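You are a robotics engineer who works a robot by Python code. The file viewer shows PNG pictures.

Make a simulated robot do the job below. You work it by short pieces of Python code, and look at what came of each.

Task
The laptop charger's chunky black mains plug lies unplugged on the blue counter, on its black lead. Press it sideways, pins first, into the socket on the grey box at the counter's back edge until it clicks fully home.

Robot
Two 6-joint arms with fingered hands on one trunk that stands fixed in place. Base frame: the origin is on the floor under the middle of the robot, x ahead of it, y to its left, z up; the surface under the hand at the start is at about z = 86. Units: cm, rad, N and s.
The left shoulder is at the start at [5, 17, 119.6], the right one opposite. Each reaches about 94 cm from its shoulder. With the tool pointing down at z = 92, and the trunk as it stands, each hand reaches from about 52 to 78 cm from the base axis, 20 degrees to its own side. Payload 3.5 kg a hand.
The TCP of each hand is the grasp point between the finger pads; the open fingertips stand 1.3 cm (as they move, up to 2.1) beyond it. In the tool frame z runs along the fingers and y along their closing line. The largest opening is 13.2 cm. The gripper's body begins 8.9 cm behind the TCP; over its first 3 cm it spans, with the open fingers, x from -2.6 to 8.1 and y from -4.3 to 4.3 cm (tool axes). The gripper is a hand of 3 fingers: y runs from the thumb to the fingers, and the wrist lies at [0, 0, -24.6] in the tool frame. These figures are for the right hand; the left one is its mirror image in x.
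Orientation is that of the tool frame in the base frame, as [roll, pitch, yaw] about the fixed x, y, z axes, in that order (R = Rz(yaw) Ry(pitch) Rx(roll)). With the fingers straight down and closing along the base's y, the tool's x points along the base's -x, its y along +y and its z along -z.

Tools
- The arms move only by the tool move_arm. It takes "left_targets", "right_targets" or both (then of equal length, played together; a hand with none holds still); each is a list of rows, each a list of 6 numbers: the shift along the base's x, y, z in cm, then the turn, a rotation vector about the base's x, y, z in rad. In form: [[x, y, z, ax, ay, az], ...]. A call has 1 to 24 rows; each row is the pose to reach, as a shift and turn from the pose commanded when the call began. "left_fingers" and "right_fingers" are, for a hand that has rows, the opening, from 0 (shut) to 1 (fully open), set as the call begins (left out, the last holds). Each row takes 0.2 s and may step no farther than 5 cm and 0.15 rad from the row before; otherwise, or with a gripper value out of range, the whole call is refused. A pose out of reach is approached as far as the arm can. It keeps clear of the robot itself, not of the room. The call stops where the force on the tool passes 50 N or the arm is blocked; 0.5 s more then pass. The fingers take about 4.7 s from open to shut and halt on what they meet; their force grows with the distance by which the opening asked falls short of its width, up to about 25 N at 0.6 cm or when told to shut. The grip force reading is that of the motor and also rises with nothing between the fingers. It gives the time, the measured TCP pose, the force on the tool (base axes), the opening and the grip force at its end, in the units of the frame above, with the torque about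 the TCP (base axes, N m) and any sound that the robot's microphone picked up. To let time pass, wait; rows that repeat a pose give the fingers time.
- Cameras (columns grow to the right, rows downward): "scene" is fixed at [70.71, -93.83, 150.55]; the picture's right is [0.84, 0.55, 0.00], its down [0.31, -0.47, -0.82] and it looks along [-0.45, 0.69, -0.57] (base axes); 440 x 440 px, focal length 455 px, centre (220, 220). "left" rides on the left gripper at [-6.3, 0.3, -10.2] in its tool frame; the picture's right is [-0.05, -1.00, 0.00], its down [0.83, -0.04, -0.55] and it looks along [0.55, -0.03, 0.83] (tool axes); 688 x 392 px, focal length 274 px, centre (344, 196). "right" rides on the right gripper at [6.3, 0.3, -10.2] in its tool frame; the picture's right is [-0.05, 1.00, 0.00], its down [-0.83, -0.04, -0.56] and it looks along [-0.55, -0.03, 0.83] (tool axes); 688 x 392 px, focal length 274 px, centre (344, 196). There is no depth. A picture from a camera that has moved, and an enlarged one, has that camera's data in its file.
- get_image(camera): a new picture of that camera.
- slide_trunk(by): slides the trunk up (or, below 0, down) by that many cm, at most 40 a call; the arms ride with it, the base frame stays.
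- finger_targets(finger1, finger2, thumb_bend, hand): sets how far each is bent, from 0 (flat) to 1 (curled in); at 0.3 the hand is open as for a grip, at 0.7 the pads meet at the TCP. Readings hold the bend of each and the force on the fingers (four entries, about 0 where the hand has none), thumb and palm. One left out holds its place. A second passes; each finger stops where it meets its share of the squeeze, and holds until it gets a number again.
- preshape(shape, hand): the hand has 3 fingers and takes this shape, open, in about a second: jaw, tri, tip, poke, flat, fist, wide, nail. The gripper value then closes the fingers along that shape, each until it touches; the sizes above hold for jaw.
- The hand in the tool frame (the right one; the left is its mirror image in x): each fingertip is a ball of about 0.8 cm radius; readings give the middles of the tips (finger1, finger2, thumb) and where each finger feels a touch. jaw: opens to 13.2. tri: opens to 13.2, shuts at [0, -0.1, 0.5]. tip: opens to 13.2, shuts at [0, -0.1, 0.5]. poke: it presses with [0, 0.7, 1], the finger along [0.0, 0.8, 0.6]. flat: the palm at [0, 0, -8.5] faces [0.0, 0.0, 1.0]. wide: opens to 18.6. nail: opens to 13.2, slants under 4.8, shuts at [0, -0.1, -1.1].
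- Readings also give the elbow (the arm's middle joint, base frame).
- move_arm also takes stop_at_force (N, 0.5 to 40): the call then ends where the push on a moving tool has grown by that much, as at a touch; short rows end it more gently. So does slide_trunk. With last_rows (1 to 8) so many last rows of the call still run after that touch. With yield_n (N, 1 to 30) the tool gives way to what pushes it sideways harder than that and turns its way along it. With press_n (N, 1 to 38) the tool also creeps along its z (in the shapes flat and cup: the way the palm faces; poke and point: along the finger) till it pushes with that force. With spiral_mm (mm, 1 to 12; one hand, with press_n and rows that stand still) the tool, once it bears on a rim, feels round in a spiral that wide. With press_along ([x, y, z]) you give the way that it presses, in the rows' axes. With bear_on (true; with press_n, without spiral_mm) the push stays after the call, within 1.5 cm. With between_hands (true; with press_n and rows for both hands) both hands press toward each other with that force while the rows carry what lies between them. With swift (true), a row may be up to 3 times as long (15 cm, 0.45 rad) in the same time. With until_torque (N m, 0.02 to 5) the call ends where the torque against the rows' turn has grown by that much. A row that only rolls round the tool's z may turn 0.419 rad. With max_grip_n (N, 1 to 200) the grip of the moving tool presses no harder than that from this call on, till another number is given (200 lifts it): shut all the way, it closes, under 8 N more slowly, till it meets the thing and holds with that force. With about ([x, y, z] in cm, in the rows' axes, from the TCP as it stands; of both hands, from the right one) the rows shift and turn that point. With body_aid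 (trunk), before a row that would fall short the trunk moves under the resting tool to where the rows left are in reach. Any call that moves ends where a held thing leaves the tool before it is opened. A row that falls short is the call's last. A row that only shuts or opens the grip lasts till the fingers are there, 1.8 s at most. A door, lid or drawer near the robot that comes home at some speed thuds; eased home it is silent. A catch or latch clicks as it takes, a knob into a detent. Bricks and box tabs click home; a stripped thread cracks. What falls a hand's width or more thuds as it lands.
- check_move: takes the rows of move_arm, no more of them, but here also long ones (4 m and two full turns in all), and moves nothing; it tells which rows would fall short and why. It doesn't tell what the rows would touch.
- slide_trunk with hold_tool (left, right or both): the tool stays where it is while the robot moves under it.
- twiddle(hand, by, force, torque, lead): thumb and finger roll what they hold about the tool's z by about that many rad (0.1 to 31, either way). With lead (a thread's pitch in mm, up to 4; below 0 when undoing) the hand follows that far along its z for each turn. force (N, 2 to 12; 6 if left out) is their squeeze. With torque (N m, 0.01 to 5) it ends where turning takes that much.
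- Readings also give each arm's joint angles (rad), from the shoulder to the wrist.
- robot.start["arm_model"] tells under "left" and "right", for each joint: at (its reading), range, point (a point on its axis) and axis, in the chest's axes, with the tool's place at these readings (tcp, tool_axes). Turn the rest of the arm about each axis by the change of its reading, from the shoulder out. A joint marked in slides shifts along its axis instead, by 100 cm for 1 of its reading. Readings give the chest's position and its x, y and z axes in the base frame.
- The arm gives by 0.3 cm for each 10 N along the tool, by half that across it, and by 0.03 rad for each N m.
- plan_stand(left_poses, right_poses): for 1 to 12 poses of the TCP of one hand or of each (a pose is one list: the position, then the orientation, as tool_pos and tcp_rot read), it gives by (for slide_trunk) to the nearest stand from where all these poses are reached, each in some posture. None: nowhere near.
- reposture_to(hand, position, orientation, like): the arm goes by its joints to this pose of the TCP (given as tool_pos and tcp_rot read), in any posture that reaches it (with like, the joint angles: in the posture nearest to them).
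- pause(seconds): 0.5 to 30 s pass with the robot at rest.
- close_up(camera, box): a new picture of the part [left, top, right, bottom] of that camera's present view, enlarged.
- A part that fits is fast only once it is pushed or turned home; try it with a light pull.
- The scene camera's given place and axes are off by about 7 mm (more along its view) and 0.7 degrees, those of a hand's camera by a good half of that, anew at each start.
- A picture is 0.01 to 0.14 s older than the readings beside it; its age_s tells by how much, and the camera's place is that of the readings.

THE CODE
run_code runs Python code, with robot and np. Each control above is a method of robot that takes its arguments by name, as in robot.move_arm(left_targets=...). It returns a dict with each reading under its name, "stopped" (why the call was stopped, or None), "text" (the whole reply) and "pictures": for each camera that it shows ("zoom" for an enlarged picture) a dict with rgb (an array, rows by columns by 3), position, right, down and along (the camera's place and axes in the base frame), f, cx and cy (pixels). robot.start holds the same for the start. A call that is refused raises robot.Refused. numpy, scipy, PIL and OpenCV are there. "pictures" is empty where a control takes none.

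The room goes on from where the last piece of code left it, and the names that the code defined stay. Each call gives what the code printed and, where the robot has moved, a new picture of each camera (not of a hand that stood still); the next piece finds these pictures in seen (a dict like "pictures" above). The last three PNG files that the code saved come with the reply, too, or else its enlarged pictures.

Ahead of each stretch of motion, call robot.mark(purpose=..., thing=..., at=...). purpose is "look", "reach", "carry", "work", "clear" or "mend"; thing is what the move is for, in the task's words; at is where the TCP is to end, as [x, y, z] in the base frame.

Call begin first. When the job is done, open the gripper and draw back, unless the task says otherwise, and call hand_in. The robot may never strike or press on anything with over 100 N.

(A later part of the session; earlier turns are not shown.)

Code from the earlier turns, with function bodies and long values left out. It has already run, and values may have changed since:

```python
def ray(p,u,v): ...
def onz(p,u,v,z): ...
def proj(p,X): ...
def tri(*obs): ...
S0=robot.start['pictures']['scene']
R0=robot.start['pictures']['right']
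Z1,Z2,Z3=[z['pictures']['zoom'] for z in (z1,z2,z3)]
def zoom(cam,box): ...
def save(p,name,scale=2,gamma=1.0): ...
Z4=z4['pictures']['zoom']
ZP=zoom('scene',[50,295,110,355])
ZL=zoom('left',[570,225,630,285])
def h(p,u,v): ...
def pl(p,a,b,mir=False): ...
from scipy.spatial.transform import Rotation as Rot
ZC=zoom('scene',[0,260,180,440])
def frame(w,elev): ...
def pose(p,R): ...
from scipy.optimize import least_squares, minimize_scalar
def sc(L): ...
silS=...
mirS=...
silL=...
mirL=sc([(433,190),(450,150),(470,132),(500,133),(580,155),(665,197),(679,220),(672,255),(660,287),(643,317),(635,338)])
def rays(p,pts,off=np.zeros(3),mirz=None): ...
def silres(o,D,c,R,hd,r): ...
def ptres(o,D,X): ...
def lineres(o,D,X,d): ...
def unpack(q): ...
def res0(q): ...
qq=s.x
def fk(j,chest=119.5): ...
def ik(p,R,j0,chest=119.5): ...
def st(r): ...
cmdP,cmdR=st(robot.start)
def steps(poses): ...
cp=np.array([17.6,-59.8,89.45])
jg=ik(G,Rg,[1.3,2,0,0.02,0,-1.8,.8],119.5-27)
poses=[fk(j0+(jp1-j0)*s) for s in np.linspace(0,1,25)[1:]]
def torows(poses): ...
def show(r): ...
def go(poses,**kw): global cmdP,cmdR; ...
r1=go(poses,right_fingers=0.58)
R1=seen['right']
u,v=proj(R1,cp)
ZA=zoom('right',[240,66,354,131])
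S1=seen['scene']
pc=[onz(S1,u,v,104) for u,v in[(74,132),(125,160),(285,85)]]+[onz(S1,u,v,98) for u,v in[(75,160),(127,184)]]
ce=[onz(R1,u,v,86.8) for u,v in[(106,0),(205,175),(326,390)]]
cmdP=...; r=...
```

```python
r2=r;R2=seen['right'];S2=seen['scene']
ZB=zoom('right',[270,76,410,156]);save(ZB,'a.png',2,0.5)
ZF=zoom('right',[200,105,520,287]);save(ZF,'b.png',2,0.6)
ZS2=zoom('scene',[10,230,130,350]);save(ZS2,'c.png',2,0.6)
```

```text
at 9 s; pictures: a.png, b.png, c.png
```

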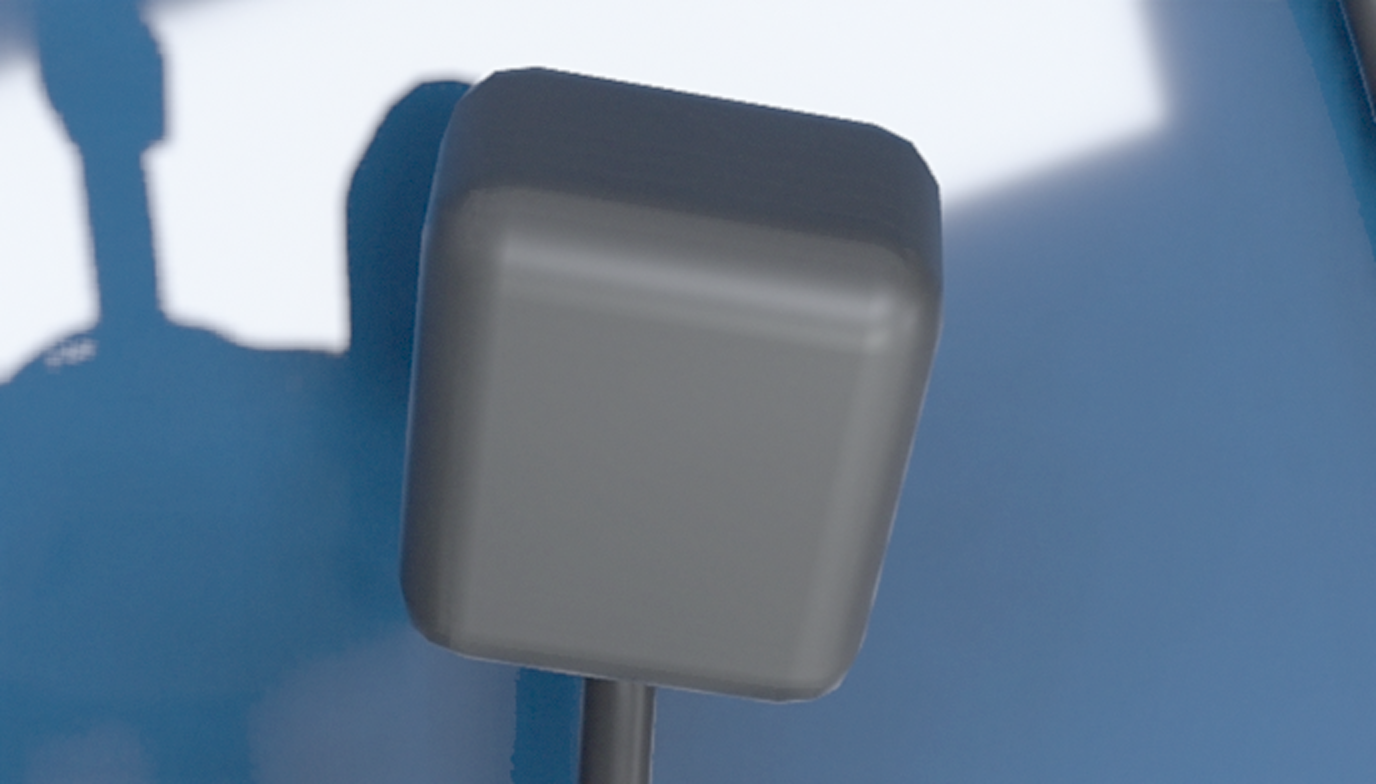

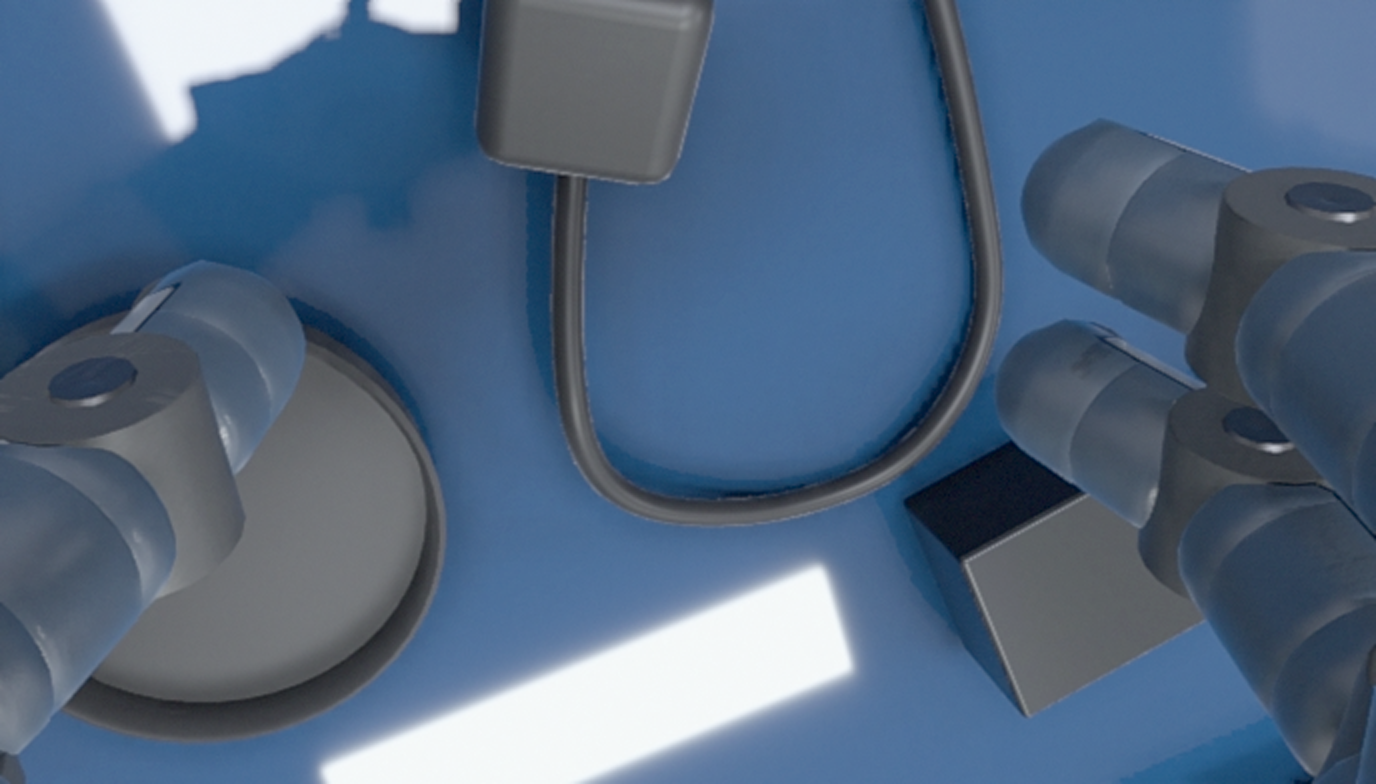

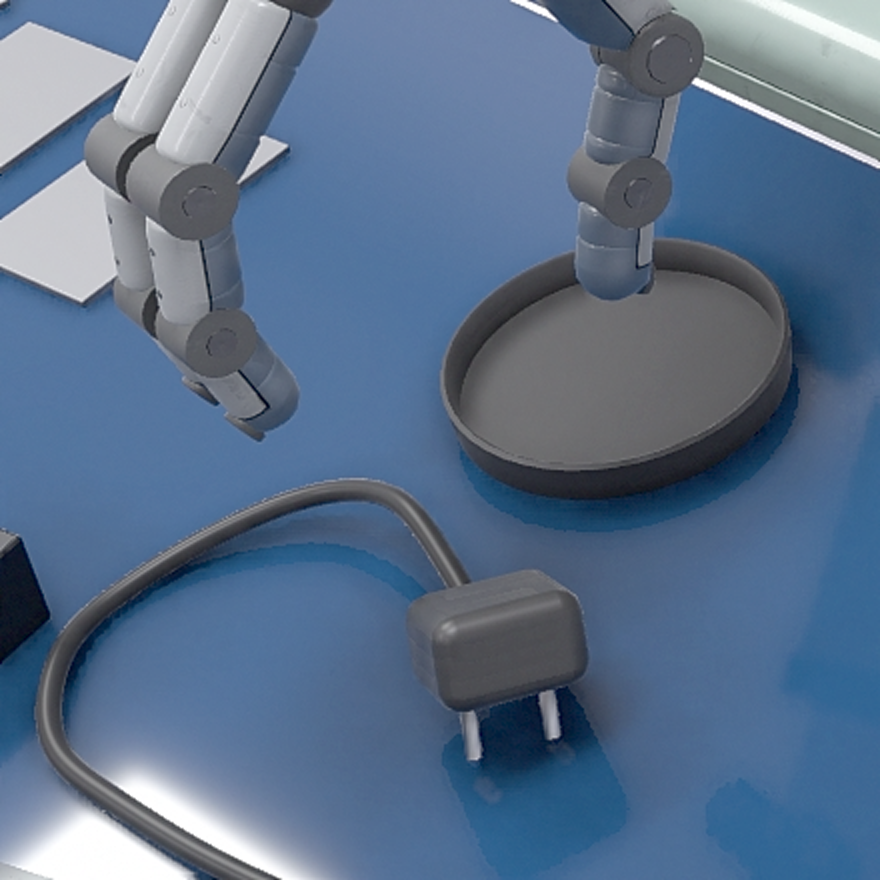

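```python
silA=sc([(690,235),(715,229),(750,233),(820,246),(890,259),(915,267),(932,287),(938,320),(931,400),(922,480),(912,550),(898,577),(875,585),(830,580),(740,566),(685,557),(662,545),(651,520),(649,450),(650,350),(654,305),(668,262)])
silB=sc([(497,72),(540,67),(650,85),(760,105),(872,124),(912,143),(938,185),(943,240),(942,300),(922,400),(895,515),(866,635),(838,686),(782,702),(700,690),(560,671),(480,658),(432,641),(405,605),(400,570),(408,440),(420,270),(426,215),(440,150),(460,100)])
tipsF=[sc([(1021,200),(1030,172),(1050,148),(1025,225),(1040,252)]),sc([(995,385),(1003,355),(1025,333),(1000,415),(1015,440)]),sc([(305,345),(298,315),(280,290),(250,272),(302,375)])]
tipsS=[sc([(299,395),(295,413),(281,428)]),None,sc([(577,275),(588,292),(612,301)])]
def hcam(p,r,m):
    P,R=st(r);dR=R@Rot.from_rotvec(m[3:6]).as_matrix()@R.T
    q=dict(p);q['position']=np.array(p['position'])+R@m[:3]
    for k in('right','down','along'):q[k]=dR@np.array(p[k])
    return q
def fcam(p,m):
    dR=Rot.from_rotvec(m[3:6]).as_matrix();q=dict(p);q['position']=np.array(p['position'])+m[:3]
    for k in('right','down','along'):q[k]=dR@np.array(p[k])
    return q
def tipres(cam,r,tips,rad):
    P,R=st(r);out=[]
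    for i,pts in enumerate(tips):
        if pts is None: continue
        X=P+R@np.array(r['right_fingertips'][i]);o,D=rays(cam,pts)
        out+=[np.linalg.norm(ptres(o,d,X))-rad[i] for d in D]
    return np.array(out)
boxpairs=[((90,285),(172,260)),((228,53),(432,247)),((328,95),(443,311)),((197,342),(192,320)),((78,255),(203,232)),((187,79),(402,222))]
def raygap(a,ua,b,ub):
    o1,d1=ray(a,*ua);o2,d2=ray(b,*ub);n=np.cross(d1,d2);return (o1-o2)@n/np.linalg.norm(n)
def res1(q,parts=False):
    c,R,hd,r,e,L,zt=unpack(q);offL=q[13:16];mh=q[16:22];ms=q[22:28];rad=[q[28],q[28],q[29]]
    zp=fcam(ZP,ms);za=hcam(ZA,r1,mh);zb=hcam(ZB,r2,mh)
    out=[silres(*rays(zp,silS),c,R,hd,r)/.04,silres(*rays(zp,mirS,mirz=zt),c,R,hd,r)/.05,silres(*rays(ZL,silL,offL),c,R,hd,r)/.05,silres(*rays(ZL,mirL,offL,zt),c,R,hd,r)/.05,
         silres(*rays(za,silA,q[30:33]),c,R,hd,r)/.04,silres(*rays(zb,silB),c,R,hd,r)/.025]
    T1=c+R@[e,.95,hd[2]+L];T2=c+R@[e,-.95,hd[2]+L];pp=[]
    for p,uv,off,mz,T in [(zp,(363,580),0,None,T1),(zp,(521,537),0,None,T2),(ZL,(803,366),offL,None,T1),(ZL,(718,310),offL,None,T2),(ZL,(768,333),offL,zt,T1)]:
        o,D=rays(p,sc([uv]),off,mz);pp.append(ptres(o,D[0],T))
    for p,uv,off,mz,T in [(zp,(350,475),0,None,T1),(zp,(507,435),0,None,T2),(ZL,(726,388),offL,None,T2),(ZL,(660,302),offL,zt,T2)]:
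        o,D=rays(p,sc([uv]),off,mz);pp.append(lineres(o,D[0],T,R[:,2]))
    out.append(np.concatenate(pp)/.06)
    out.append(tipres(hcam(ZF,r2,mh),r2,tipsF,rad)/.1);out.append(tipres(fcam(ZS2,ms),r2,tipsS,rad)/.15)
    out.append(np.array([raygap(fcam(Z2,ms),a,hcam(Z3,robot.start,mh),b) for a,b in boxpairs])/.4)
    out.append(np.r_[offL/2,mh[:3]/.25,mh[3:]/.005,ms[:3]/.6,ms[3:]/.009,(q[28]-.83)/.05,(q[29]-.88)/.05,q[30:33]/.1])
    return out if parts else np.concatenate(out)
q0=np.r_[cp,qq[3:12],86.8,0,0,0,np.zeros(12),.83,.88,0,0,0]
s=least_squares(res1,q0);q1=s.x
print('plug',unpack(q1));print('mh',q1[16:22],'ms',q1[22:28],q1[28:],q1[13:16]);print([round(float(np.sqrt(np.mean(a**2))),2) for a in res1(q1,True)])
print('sd',np.sqrt(np.diag(np.linalg.inv(s.jac.T@s.jac))))
```

```text
plug (array([ 18.643, -60.011,  88.671]), array([[ 0.814, -0.443,  0.377],
       [-0.308, -0.878, -0.367],
       [ 0.493,  0.182, -0.851]]), array([1.983, 1.783, 1.177]), np.float64(0.5855212240356179), np.float64(0.013692402534014528), np.float64(1.7519421203257233), np.float64(86.02488480185788))
mh [ 0.224 -0.197 -0.147  0.002  0.004  0.   ] ms [ 0.165  0.59  -0.726 -0.014 -0.002 -0.008] [0.827 0.902 0.065 0.004 0.017] [-0.081  0.502  0.02 ]
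[0.52, 0.55, 0.73, 0.98, 0.31, 0.2, 0.6, 0.22, 0.23, 0.28, 0.68]
sd [0.068 0.055 0.144 0.008 0.011 0.006 0.018 0.011 0.017 0.029 0.049 0.037
 0.155 0.286 0.433 0.273 0.081 0.065 0.105 0.003 0.003 0.004 0.371 0.394
 0.352 0.004 0.004 0.005 0.043 0.043 0.075 0.077 0.094]
at 9 s; pictures: none, as the robot has not moved
```

```python
cp,Rp,hd,rr,ee,LL,zt=unpack(q1);mh=q1[16:22];ms=q1[22:28]
TILT=np.radians(13)
Rg=Rp@Rot.from_rotvec([0,-TILT,0]).as_matrix()
G=cp-0.15*Rp[:,2]-Rg@[0.03,0,0.48]
print(G,ik(G,Rg,jg,92.66))
cmdP,cmdR=st(r2)
def lerp(P0,R0_,P1,R1_,ss):
    v=Rot.from_matrix(R1_@R0_.T).as_rotvec()
    return [(P0+(P1-P0)*s,Rot.from_rotvec(v*s).as_matrix()@R0_) for s in ss]
mid=G-2.5*Rg[:,2]
poses=lerp(cmdP,cmdR,mid,Rg,[.15,.42,.72,1])+lerp(mid,Rg,G,Rg,[.5,.85,1])
print(steps(poses));ck=robot.check_move(right_targets=torows(poses))['text'];print(ck)
if ck.startswith('every'):
    robot.mark(purpose='reach',thing='mains plug',at=[float(v) for v in G])
    r3=go(poses,right_fingers=0.42)
    ZG=zoom('right',[230,105,470,242]);save(ZG,'a.png',2,0.55)
    ZS3=zoom('scene',[40,275,120,355]);save(ZS3,'b.png',2,0.6)
```

```text
[ 18.472 -59.806  89.241] [ 1.326  2.06   0.    -0.002  0.111 -1.728  0.72 ]
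(np.float64(1.8443589996922358), 0.06605282763146532)
right hand would fall short: row 5, 6, 7 (row 5: joint 3 at its end (1 is at the shoulder); short by 1.1 cm and 0.0 rad; the last pose is in reach with the trunk moved by -5.0 cm; with body_aid the robot looks for a place from which the rows are in reach)
right fingertips at the last pose, as now bent (base frame): [[17.5, -64.4, 90.0], [15.4, -63.5, 89.3], [20.6, -55.8, 88.0]]
at 9 s; pictures: scene
```

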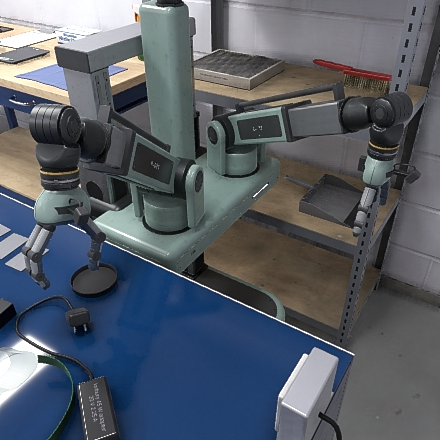

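```python
robot.mark(purpose='reach',thing='mains plug',at=[float(v) for v in G])
r=robot.slide_trunk(by=-4);cmdP,cmdR=st(r);print(cmdP)
mid=G-2.2*Rg[:,2]
poses=lerp(cmdP,cmdR,mid,Rg,[.25,.65,1])+lerp(mid,Rg,G,Rg,[.5,.85,1])
print(steps(poses));ck=robot.check_move(right_targets=torows(poses))['text'];print(ck)
if ck.startswith('every'):
    r3=go(poses,right_fingers=0.42)
    ZG=zoom('right',[230,105,470,242]);save(ZG,'a.png',2,0.55)
    ZS3=zoom('scene',[40,275,120,355]);save(ZS3,'b.png',2,0.6)
    P,R=st(r3);print(P-G,Rot.from_matrix(R@Rg.T).as_rotvec())
```

```text
[ 16.97 -58.39  93.7 ]
(np.float64(1.1000000000000045), 0.08807043684195373)
every row is in reach
right fingertips at the last pose, as now bent (base frame): [[17.6, -64.4, 89.9], [15.5, -63.5, 89.2], [20.6, -55.7, 88.0]]
stopped: None
t: 13.2
right_tool_pos: [18.43, -59.78, 89.21]
right_tcp_rot: [2.95, -0.295, -0.413]
right_contact_force: [0.1, -0.3, 0.0]
right_ft_torque: [-0.01, 0.03, 0.03]
right_gripper_width: 5.52
right_grip_force: 0.0
right_shape: jaw
right_bend: [0.54, 0.54, 0.53]
right_finger forces: [0.0, 0.0, 0.1, 0.0, 0.0, 0.0]
right_fingertips: [[1.25, 3.46, 0.42], [-1.24, 3.45, 0.52], [-0.05, -3.73, 0.46]]
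right_joint angles: [1.323, 2.145, 0.0, 0.016, 0.11, -1.81, 0.733]
right_elbow: [11.99, -44.29, 106.95]
right joints allow a turn about the tool's z of: [2.269, -3.665]
trunk travel left (down, up): [-37.1, 33.9]
chest position: [-0.06, -0.12, 88.78]
[-0.042  0.026 -0.031] [-0.001 -0.002 -0.002]
at 13 s; pictures: scene, right, left, a.png, b.png
```

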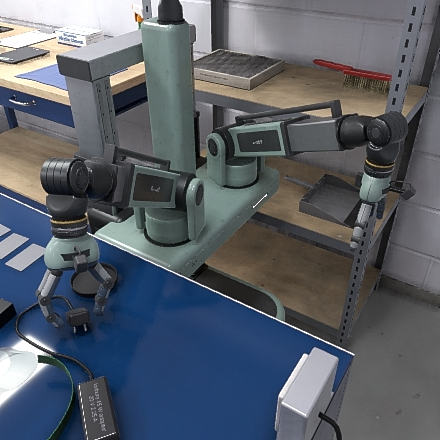

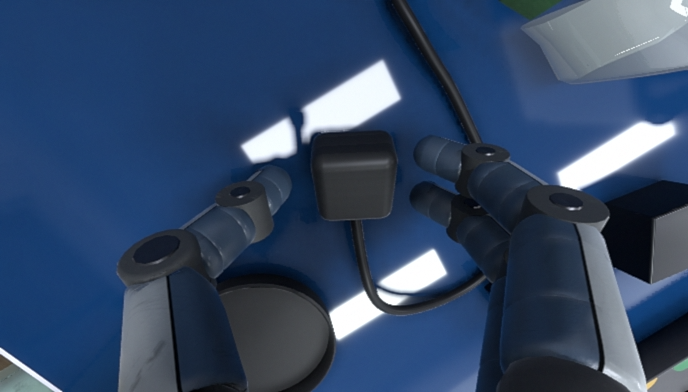

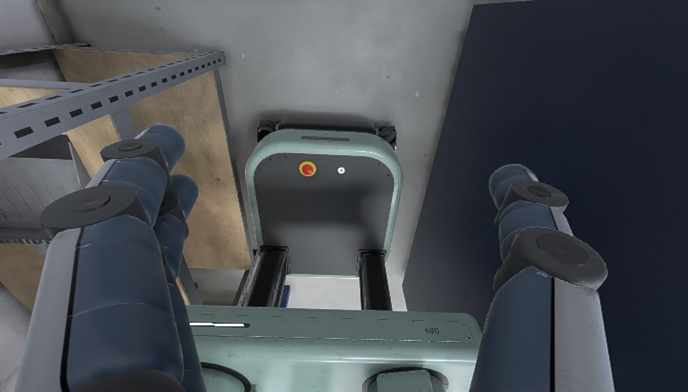

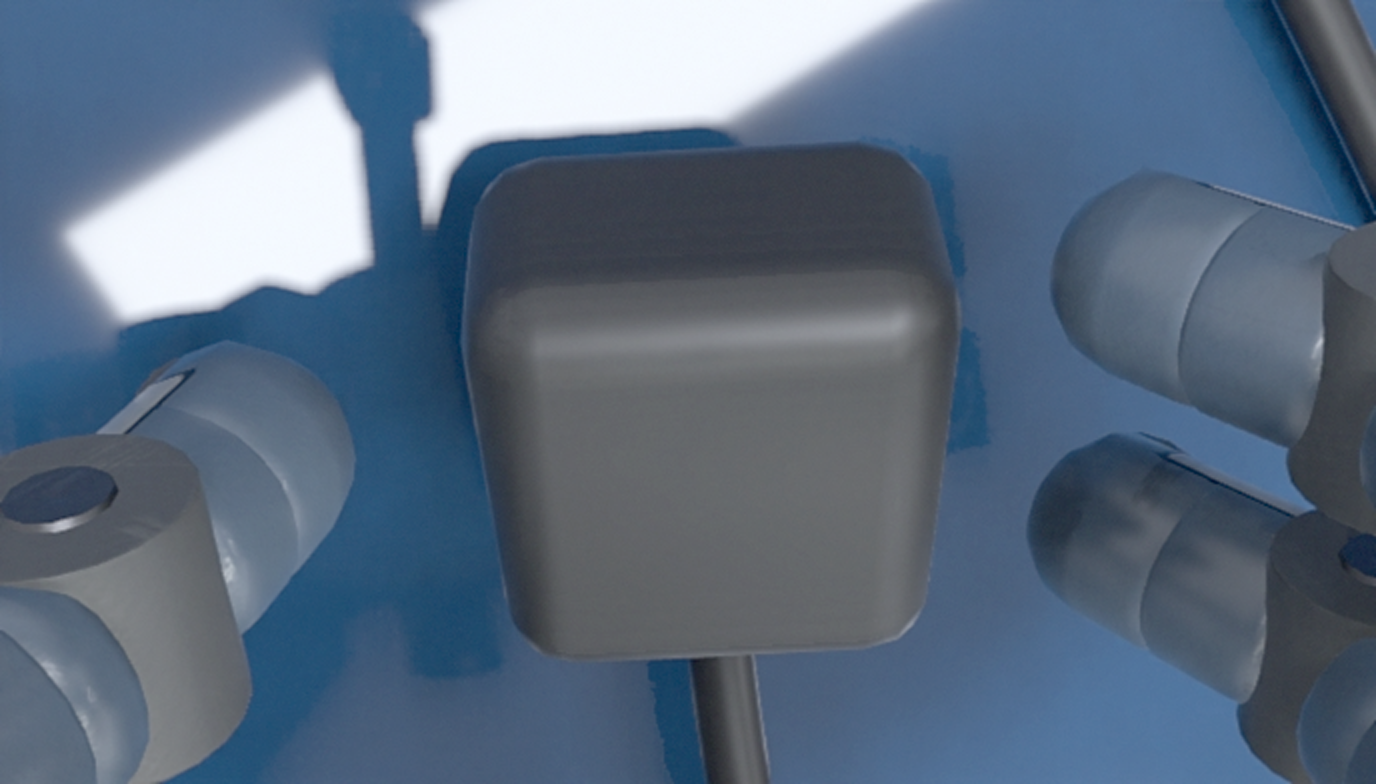

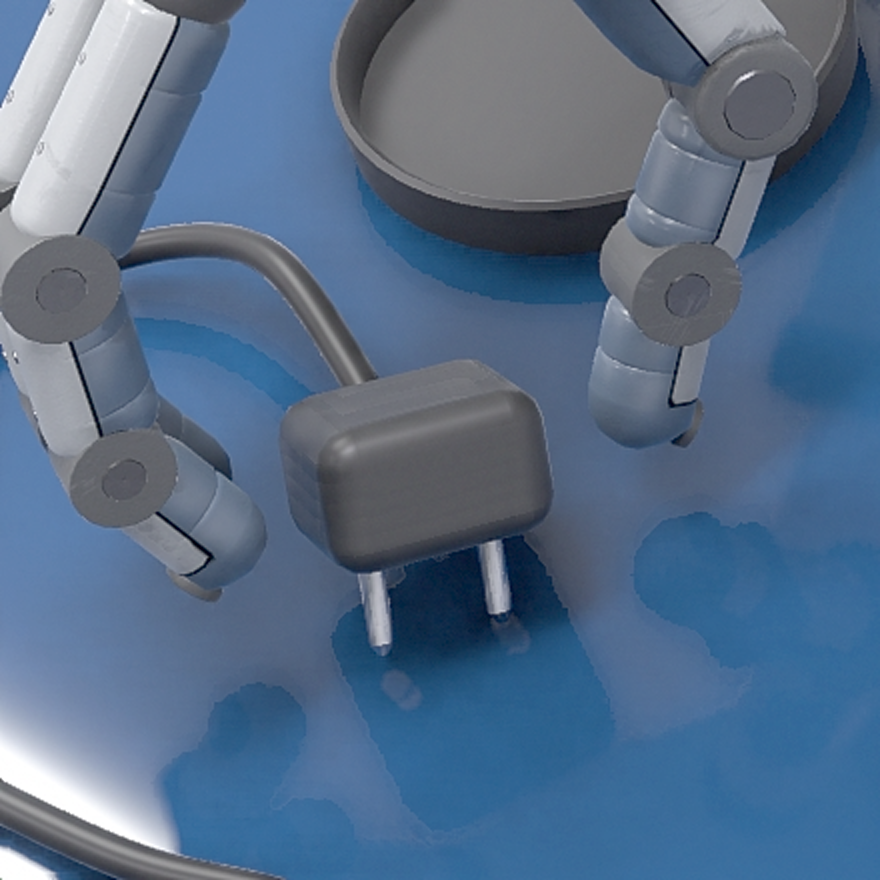

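```python
silG=sc([(505,167),(540,157),(650,152),(760,146),(860,142),(897,152),(927,185),(945,240),(957,290),(958,330),(945,450),(932,560),(924,608),(903,637),(865,648),(760,653),(660,657),(580,660),(545,656),(515,627),(503,580),(483,470),(466,360),(464,315),(470,250),(480,200)])
tipsG=[sc([(1051,280),(1059,243),(1082,210),(1056,312),(1075,345)]),sc([(1027,520),(1037,485),(1065,453),(1033,555),(1052,587)]),sc([(355,460),(347,415),(325,383),(285,358),(347,495)])]
tipsS3=[sc([(267,540),(260,562),(243,578),(262,517)]),None,sc([(589,402),(598,428),(620,444),(645,448)])]
def res2(q,parts=False):
    out=res1(q[:33],True);c,R,hd,r,e,L,zt=unpack(q);mh=q[16:22];ms=q[22:28];rad=[q[28],q[28],q[29]]
    zg=hcam(ZG,r3,mh)
    out+=[silres(*rays(zg,silG,q[33:36]),c,R,hd,r)/.02,q[33:36]/.05,tipres(zg,r3,tipsG,rad)/.08,tipres(fcam(ZS3,ms),r3,tipsS3,rad)/.1]
    return out if parts else np.concatenate(out)
s=least_squares(res2,np.r_[q1,0,0,0]);q2=s.x
print('plug',unpack(q2));print('mh',q2[16:22],'ms',q2[22:28],q2[28:]);print([round(float(np.sqrt(np.mean(a**2))),2) for a in res2(q2,True)])
cp,Rp,hd,rr,ee,LL,zt=unpack(q2);mh=q2[16:22];ms=q2[22:28]
P,R=st(r3)
for t in r3['right_fingertips']: print(Rp.T@(P+q2[33:36]+R@np.array(t)-cp))
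print(np.degrees(Rot.from_matrix(R.T@Rp).as_rotvec()))
```

```text
plug (array([ 18.611, -59.961,  88.584]), array([[ 0.814, -0.446,  0.372],
       [-0.312, -0.876, -0.367],
       [ 0.49 ,  0.183, -0.852]]), array([1.98 , 1.779, 1.176]), np.float64(0.571278778932911), np.float64(0.02245424608888718), np.float64(1.7580048511999313), np.float64(85.93498856288338))
mh [ 0.223 -0.348 -0.078 -0.003  0.002  0.001] ms [ 0.135  0.518 -0.743 -0.014 -0.002 -0.01 ] [ 0.825  0.881  0.151  0.102  0.008  0.107  0.08  -0.033]
[0.57, 0.52, 0.75, 0.95, 0.33, 0.31, 0.62, 0.87, 0.18, 0.26, 0.8, 0.51, 1.59, 0.89, 0.5]
[1.28  3.371 0.06 ]
[-1.171  3.364 -0.389]
[-0.006 -3.817 -0.196]
[-0.07  12.667  0.076]
at 13 s; pictures: none, as the robot has not moved
```

```python
G2=cmdP+Rp@[-0.05,0.15,0.02]
robot.mark(purpose='reach',thing='mains plug',at=[float(v) for v in G2])
r4=go([(G2,cmdR)]*6,right_fingers=0.0)
ZG4=zoom('right',[230,105,470,242]);save(ZG4,'a.png',2,0.55)
ZS4=zoom('scene',[40,275,120,355]);save(ZS4,'b.png',2,0.6)
```

```text
stopped: None
t: 14.9
right_tool_pos: [18.3, -59.96, 89.26]
right_tcp_rot: [2.95, -0.295, -0.413]
right_contact_force: [0.1, -0.8, -0.4]
right_mean force: [-0.02, -0.12, 0.07]
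right_ft_torque: [0.0, 0.01, 0.03]
right_gripper_width: 3.29
right_grip_force: 25.0
right_shape: jaw
right_bend: [0.61, 0.61, 0.61]
right_finger forces: [11.0, 11.3, 0.1, 0.1, 22.5, 0.1]
right_fingertips: [[1.17, 2.35, 0.49], [-1.17, 2.39, 0.43], [0.0, -2.25, 0.31]]
right_touch: [[1.15, 1.93, 0.37], [-1.17, 1.89, 0.35], [0.01, -1.69, 0.39]]
right_joint angles: [1.326, 2.143, 0.0, 0.017, 0.11, -1.808, 0.731]
right_elbow: [11.89, -44.48, 106.96]
right joints allow a turn about the tool's z of: [2.269, -3.665]
trunk travel left (down, up): [-37.1, 33.9]
chest position: [-0.06, -0.12, 88.78]
at 15 s; pictures: scene, right, a.png, b.png
```

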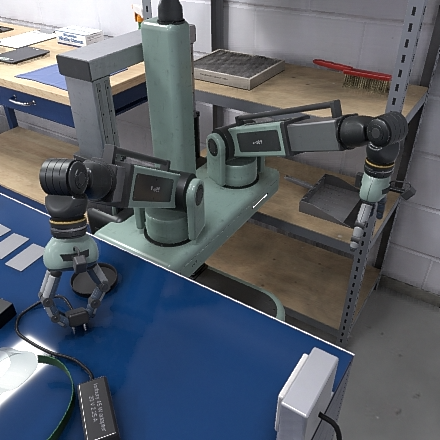

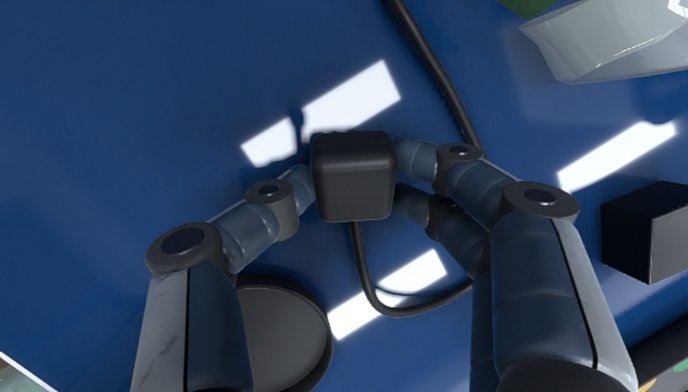

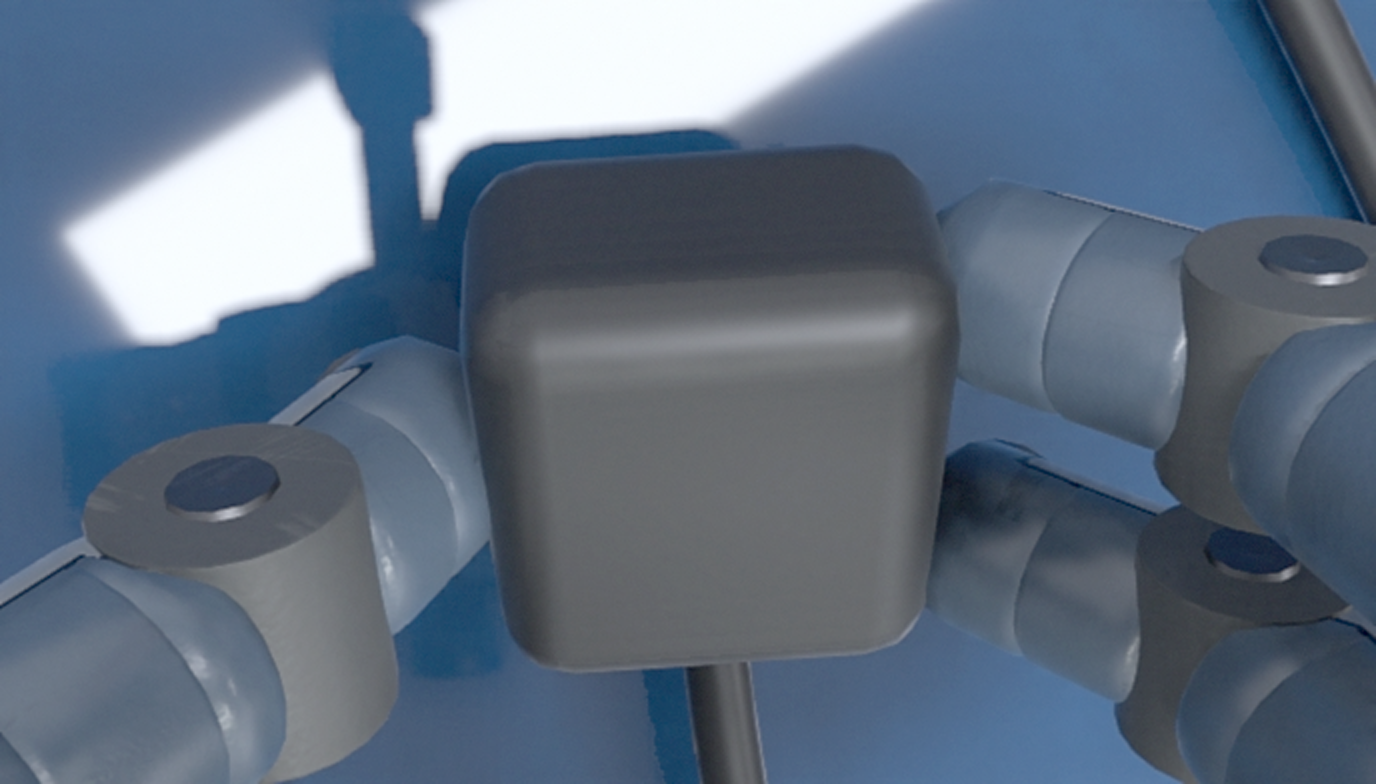

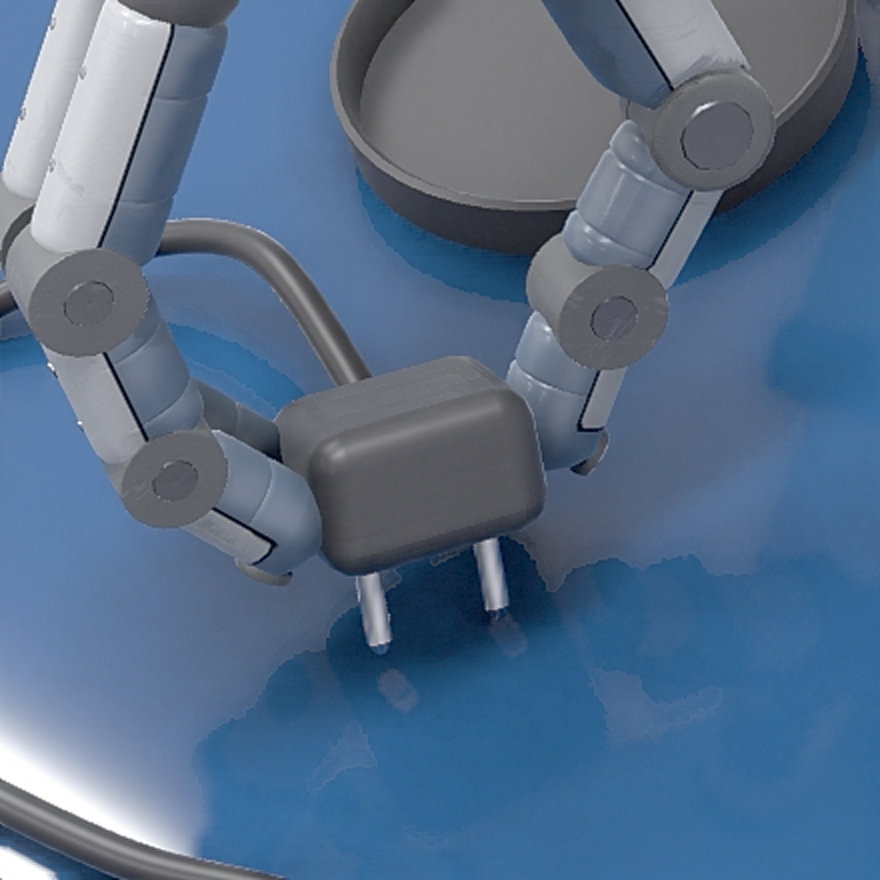

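```python
silG4=sc([(500,174),(535,163),(650,156),(760,150),(855,145),(893,154),(924,185),(943,240),(956,290),(958,335),(946,450),(933,560),(924,612),(903,641),(865,653),(760,660),(660,667),(580,671),(545,667),(515,639),(502,590),(482,475),(463,365),(461,320),(467,250),(477,203)])
P,R=st(r4);zg=hcam(ZG4,r4,mh)
def fitplug(cam,sil,c0,R0_,extra=None):
    def f(x):
        c=c0+x[:3];Rr=Rot.from_rotvec(x[3:]).as_matrix()@R0_
        o=[silres(*rays(cam,sil),c,Rr,hd,rr)/.015,x[:3]/.5,x[3:]/.03]
        if extra: o.append(extra(c,Rr))
        return np.concatenate(o)
    s=least_squares(f,np.zeros(6));return c0+s.x[:3],Rot.from_rotvec(s.x[3:]).as_matrix()@R0_,np.std(s.fun)
c4,R4,e=fitplug(zg,silG4,cp,Rp);ch=R.T@(c4-P);Rh=R.T@R4;print(ch,np.degrees(Rot.from_matrix(Rh).as_rotvec()),e)
a=fcam(Z2,ms);b=hcam(Z3,robot.start,mh)
for ua,ub in boxpairs: print(tri((a,*ua),(b,*ub)))
print('corner',tri((fcam(S0,ms),354,355),(hcam(R0,robot.start,mh),378,209)))
print('edges',[onz(hcam(R0,robot.start,mh),*u,zt) for u in[(378,209),(381,0),(0,224)]])
z4c=hcam(Z4,robot.start,mh)
print('foot',onz(z4c,128,104,zt+.2),onz(z4c,636,82,zt+.2))
for x in (56.8,57.1,57.4):
    def onx(p,u,v):
        o,d=ray(p,u,v);return o+d*(x-o[0])/d[0]
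    print(x,onx(z4c,289,183),onx(z4c,370,179))
```

```text
[ 0.077 -0.072  0.707] [ 1.278 11.056  0.149] 0.42213142314655844
(array([ 58.616, -60.196,  96.068]), [0.01276405143018315, 0.012764051430182177])
(array([ 58.629, -49.436,  95.892]), [0.0008670267248257381, 0.0008670267248091568])
(array([ 62.223, -49.388,  96.021]), [0.026634856435009114, 0.02663485643500067])
(array([ 62.146, -60.268,  96.121]), [0.09738175713255258, 0.0973817571325435])
(array([ 57.711, -58.949,  95.356]), [0.06756278869383937, 0.0675627886938232])
(array([ 57.746, -50.67 ,  95.228]), [0.043355026014346036, 0.04335502601435957])
corner (array([ 62.578, -38.718,  85.356]), [0.055189280727741694, 0.055189280727750555])
edges [array([ 62.097, -38.825,  85.935]), array([ 33.065, -38.932,  85.935]), array([  61.796, -105.564,   85.935])]
foot [ 58.313 -61.707  86.135] [ 58.344 -47.792  86.135]
56.8 [ 56.8   -55.487  92.23 ] [ 56.8   -53.563  92.212]
57.1 [ 57.1   -55.651  91.815] [ 57.1   -53.7    91.796]
57.4 [ 57.4   -55.814  91.4  ] [ 57.4   -53.838  91.381]
at 15 s; pictures: none, as the robot has not moved
```

```python
Rs=frame([0,1,0],0)   # plug frame at the socket
def handfor(c,Rpl): 
    Rt=Rpl@Rh.T;return np.array(c)-Rt@ch,Rt
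Pi,Ri=handfor([52.1,-54.8,91.6],Rs)
robot.mark(purpose='carry',thing='mains plug',at=[float(v) for v in Pi])
r=robot.slide_trunk(by=10);cmdP,cmdR=st(r);chz=r['chest position'][2];print(cmdP,r['stopped'],r['right_gripper_width'],r['right_contact_force'])
ja=np.array(r['right_joint angles']);jb=ik(Pi,Ri,[1,1.55,0,.03,1.25,-1,.15],chz);print(ja,jb)
t=np.linspace(0,1,19)[1:];ss=t*t*(3-2*t)
e0=cmdP-fk(ja,chz)[0]
poses=[]
for s_ in ss:
    p,R=fk(ja+(jb-ja)*s_,chz);poses.append((p+e0*(1-s_),Rot.from_matrix(R).as_matrix()))
poses[-1]=(Pi,Ri)
print(np.array([p for p,R in poses]),steps(poses));ck=robot.check_move(right_targets=torows(poses))['text'];print(ck)
ok=ck.startswith('every') and r['right_gripper_width']>3 and all(p[2]>91 and (p[2]>94 or p[1]>-62) for p,R in poses) and max(p[0] for p,R in poses)<52
if ok:
    r5=go(poses)
```

```text
[ 18.38 -59.91  99.04] None 3.29 [0.7, -0.7, -1.3]
[ 1.326  2.145  0.     0.017  0.11  -1.81   0.733] [ 1.035  1.52   0.     0.015  1.375 -1.013  0.057]
[[ 18.793 -59.951  98.875]
 [ 19.967 -60.046  98.418]
 [ 21.804 -60.124  97.738]
 [ 24.192 -60.109  96.919]
 [ 27.001 -59.935  96.052]
 [ 30.086 -59.566  95.223]
 [ 33.288 -59.007  94.5  ]
 [ 36.454 -58.303  93.925]
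 [ 39.447 -57.53   93.506]
 [ 42.162 -56.772  93.218]
 [ 44.527 -56.105  93.014]
 [ 46.512 -55.579  92.837]
 [ 48.115 -55.213  92.644]
 [ 49.357 -54.993  92.414]
 [ 50.273 -54.887  92.158]
 [ 50.899 -54.853  91.913]
 [ 51.266 -54.853  91.73 ]
 [ 51.39  -54.856  91.661]] (np.float64(3.3301614182501114), 0.11643041480703467)
every row is in reach
right fingertips at the last pose, as now bent (base frame): [[52.0, -57.2, 92.9], [51.6, -57.2, 90.6], [51.7, -52.5, 91.8]]
stopped: None
t: 20.6
right_tool_pos: [51.31, -54.94, 91.8]
right_tcp_rot: [3.122, -1.372, -0.007]
right_contact_force: [-0.1, 0.3, 0.4]
right_ft_torque: [-0.03, 0.03, -0.08]
right_gripper_width: 3.29
right_grip_force: 25.3
right_shape: jaw
right_bend: [0.61, 0.61, 0.61]
right_finger forces: [11.3, 12.0, 0.1, 0.0, 23.4, 0.1]
right_fingertips: [[1.17, 2.35, 0.49], [-1.13, 2.42, 0.41], [0.0, -2.25, 0.31]]
right_touch: [[1.18, 1.84, 0.4], [-1.12, 1.81, 0.45], [-0.02, -1.68, 0.38]]
right_joint angles: [1.031, 1.531, 0.0, 0.012, 1.361, -1.009, 0.073]
right_elbow: [22.05, -45.48, 96.98]
right joints allow a turn about the tool's z of: [2.793, -2.967]
trunk travel left (down, up): [-47.1, 23.9]
chest position: [-0.08, -0.1, 98.5]
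at 21 s; pictures: scene, right, left
```

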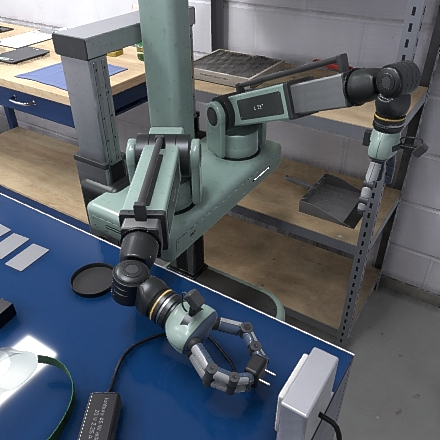

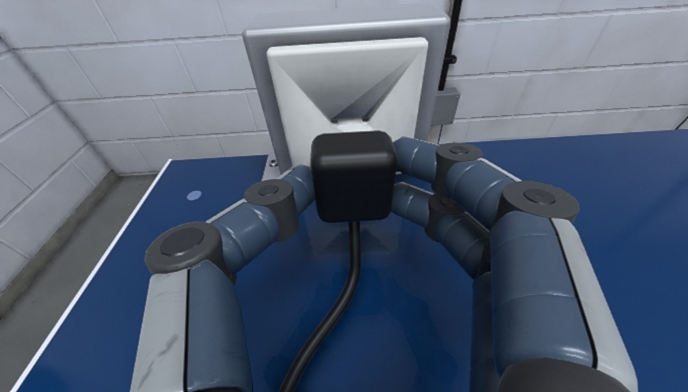

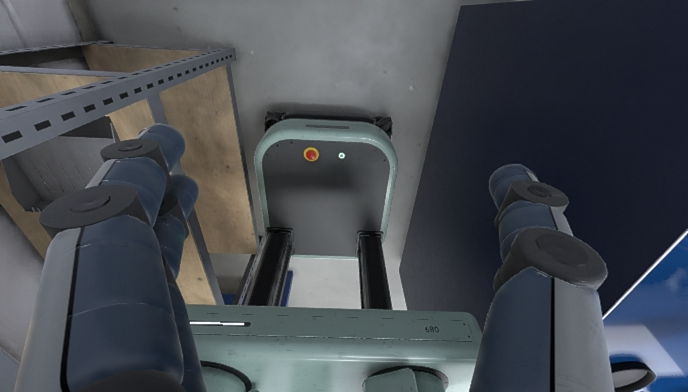

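```python
S5=seen['scene'];R5=seen['right']
ZC5=zoom('scene',[0,260,180,440]);save(ZC5,'a.png',2,0.8)
ZH5=zoom('right',[180,10,540,230]);save(ZH5,'b.png',2,0.8)
ZS5=zoom('scene',[225,335,315,425]);save(ZS5,'c.png',2,0.7)
```

```text
at 21 s; pictures: a.png, b.png, c.png
```

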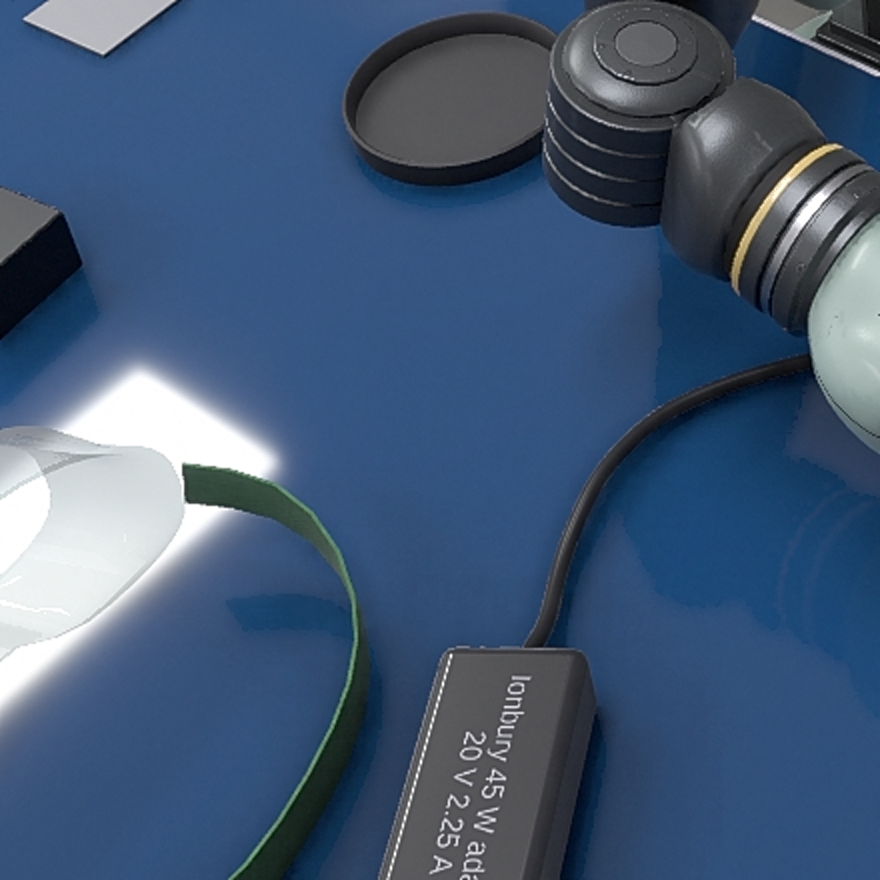

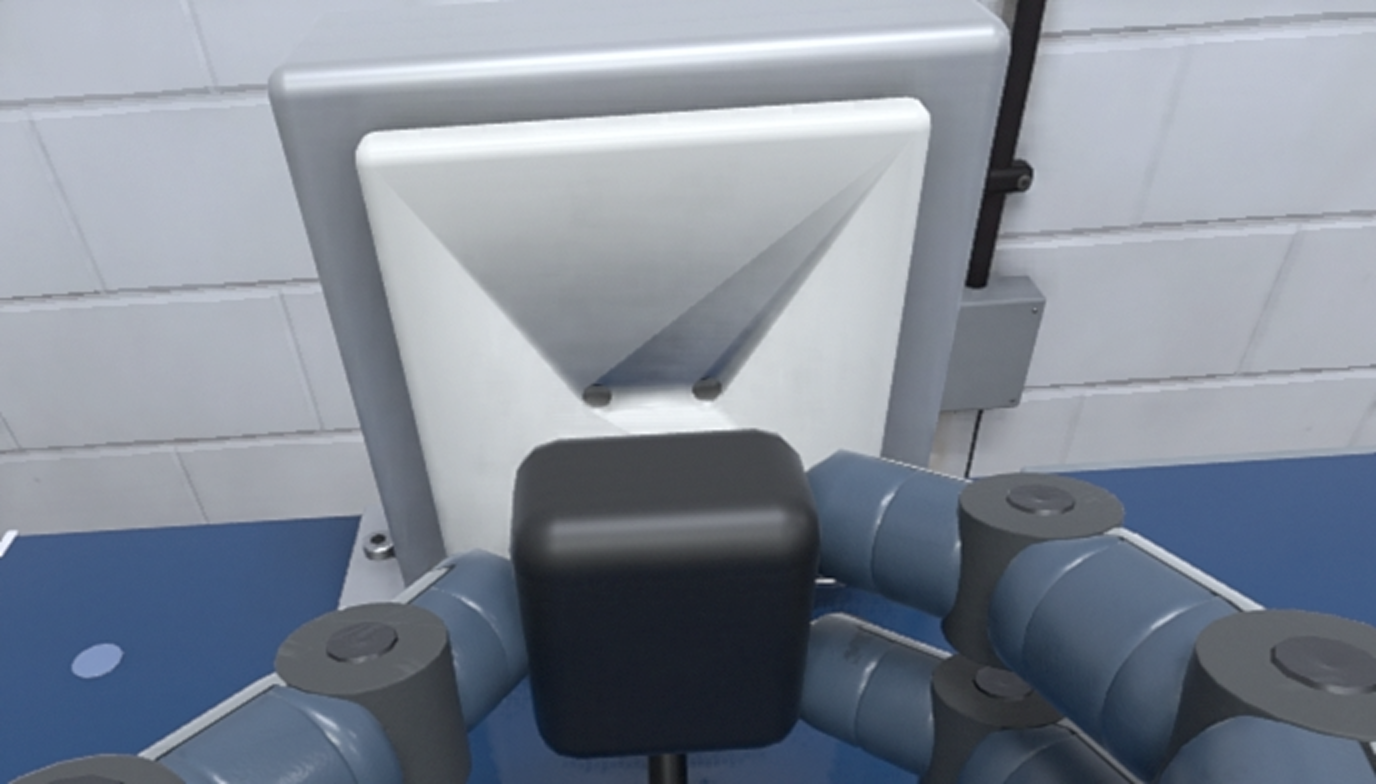

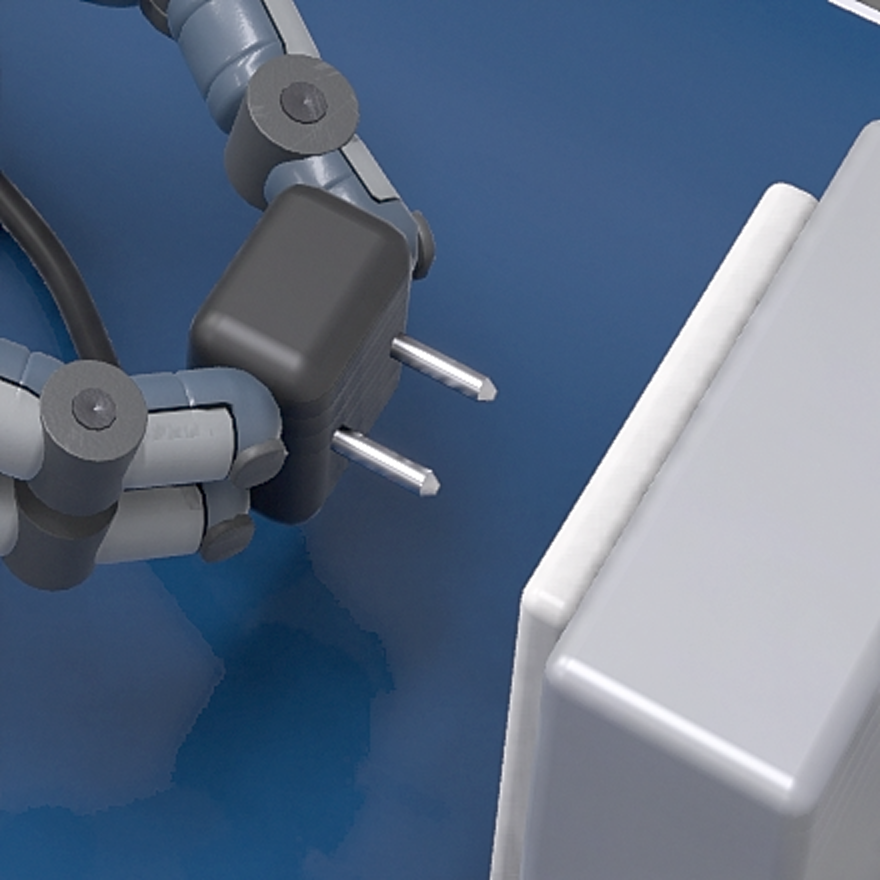

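```python
def brick(cam,a,b,c):
    cam=fcam(cam,ms);A,B,Cc=[onz(cam,u/2,v/2,88.7) for u,v in(a,b,c)];d=(B-A)/np.linalg.norm(B-A)
    return np.degrees(np.arctan2(d[1],d[0])),(A+Cc)/2,(A+Cc)/2+d*5
print(brick(ZC,(382,615),(422,880),(515,572)),brick(ZC5,(452,652),(388,880),(580,652)))
ZH6=zoom('right',[295,90,409,155]);save(ZH6,'a.png',2,0.9)
ZG5=zoom('right',[230,105,470,242]);save(ZG5,'b.png',2,0.55)
save(Z4,'c.png',2,1.3)
zh=hcam(ZH5,r5,mh)
print(tri(h(zh,597,396),(z4c,370,179)),tri(h(zh,707,390),(z4c,289,183)))
P,R=st(r5);c5=P+R@ch;R5p=R@Rh;print(c5,R5p)
zs=fcam(ZS5,ms)
for sgn in (1,-1): print(2*proj(zs,c5+R5p@[0,.95*sgn,hd[2]]),2*proj(zs,c5+R5p@[0,.95*sgn,hd[2]+LL]))
```

```text
(np.float64(-36.038784038896715), array([ 30.549, -68.138,  88.7  ]), array([ 34.592, -71.08 ,  88.7  ])) (np.float64(-58.39660455865189), array([ 33.834, -68.52 ,  88.7  ]), array([ 36.454, -72.779,  88.7  ]))
(array([ 57.282, -53.884,  91.678]), [0.14694051843731337, 0.14694051843732886]) (array([ 57.192, -55.771,  91.756]), [0.09306516140754063, 0.09306516140752583])
[ 52.02  -54.887  91.735] [[ 0.006 -0.004  1.   ]
 [-0.001 -1.    -0.004]
 [ 1.    -0.001 -0.006]]
[336.603 436.547] [439.968 492.284]
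[396.74  346.616] [498.821 400.248]
at 21 s; pictures: a.png, b.png, c.png
```

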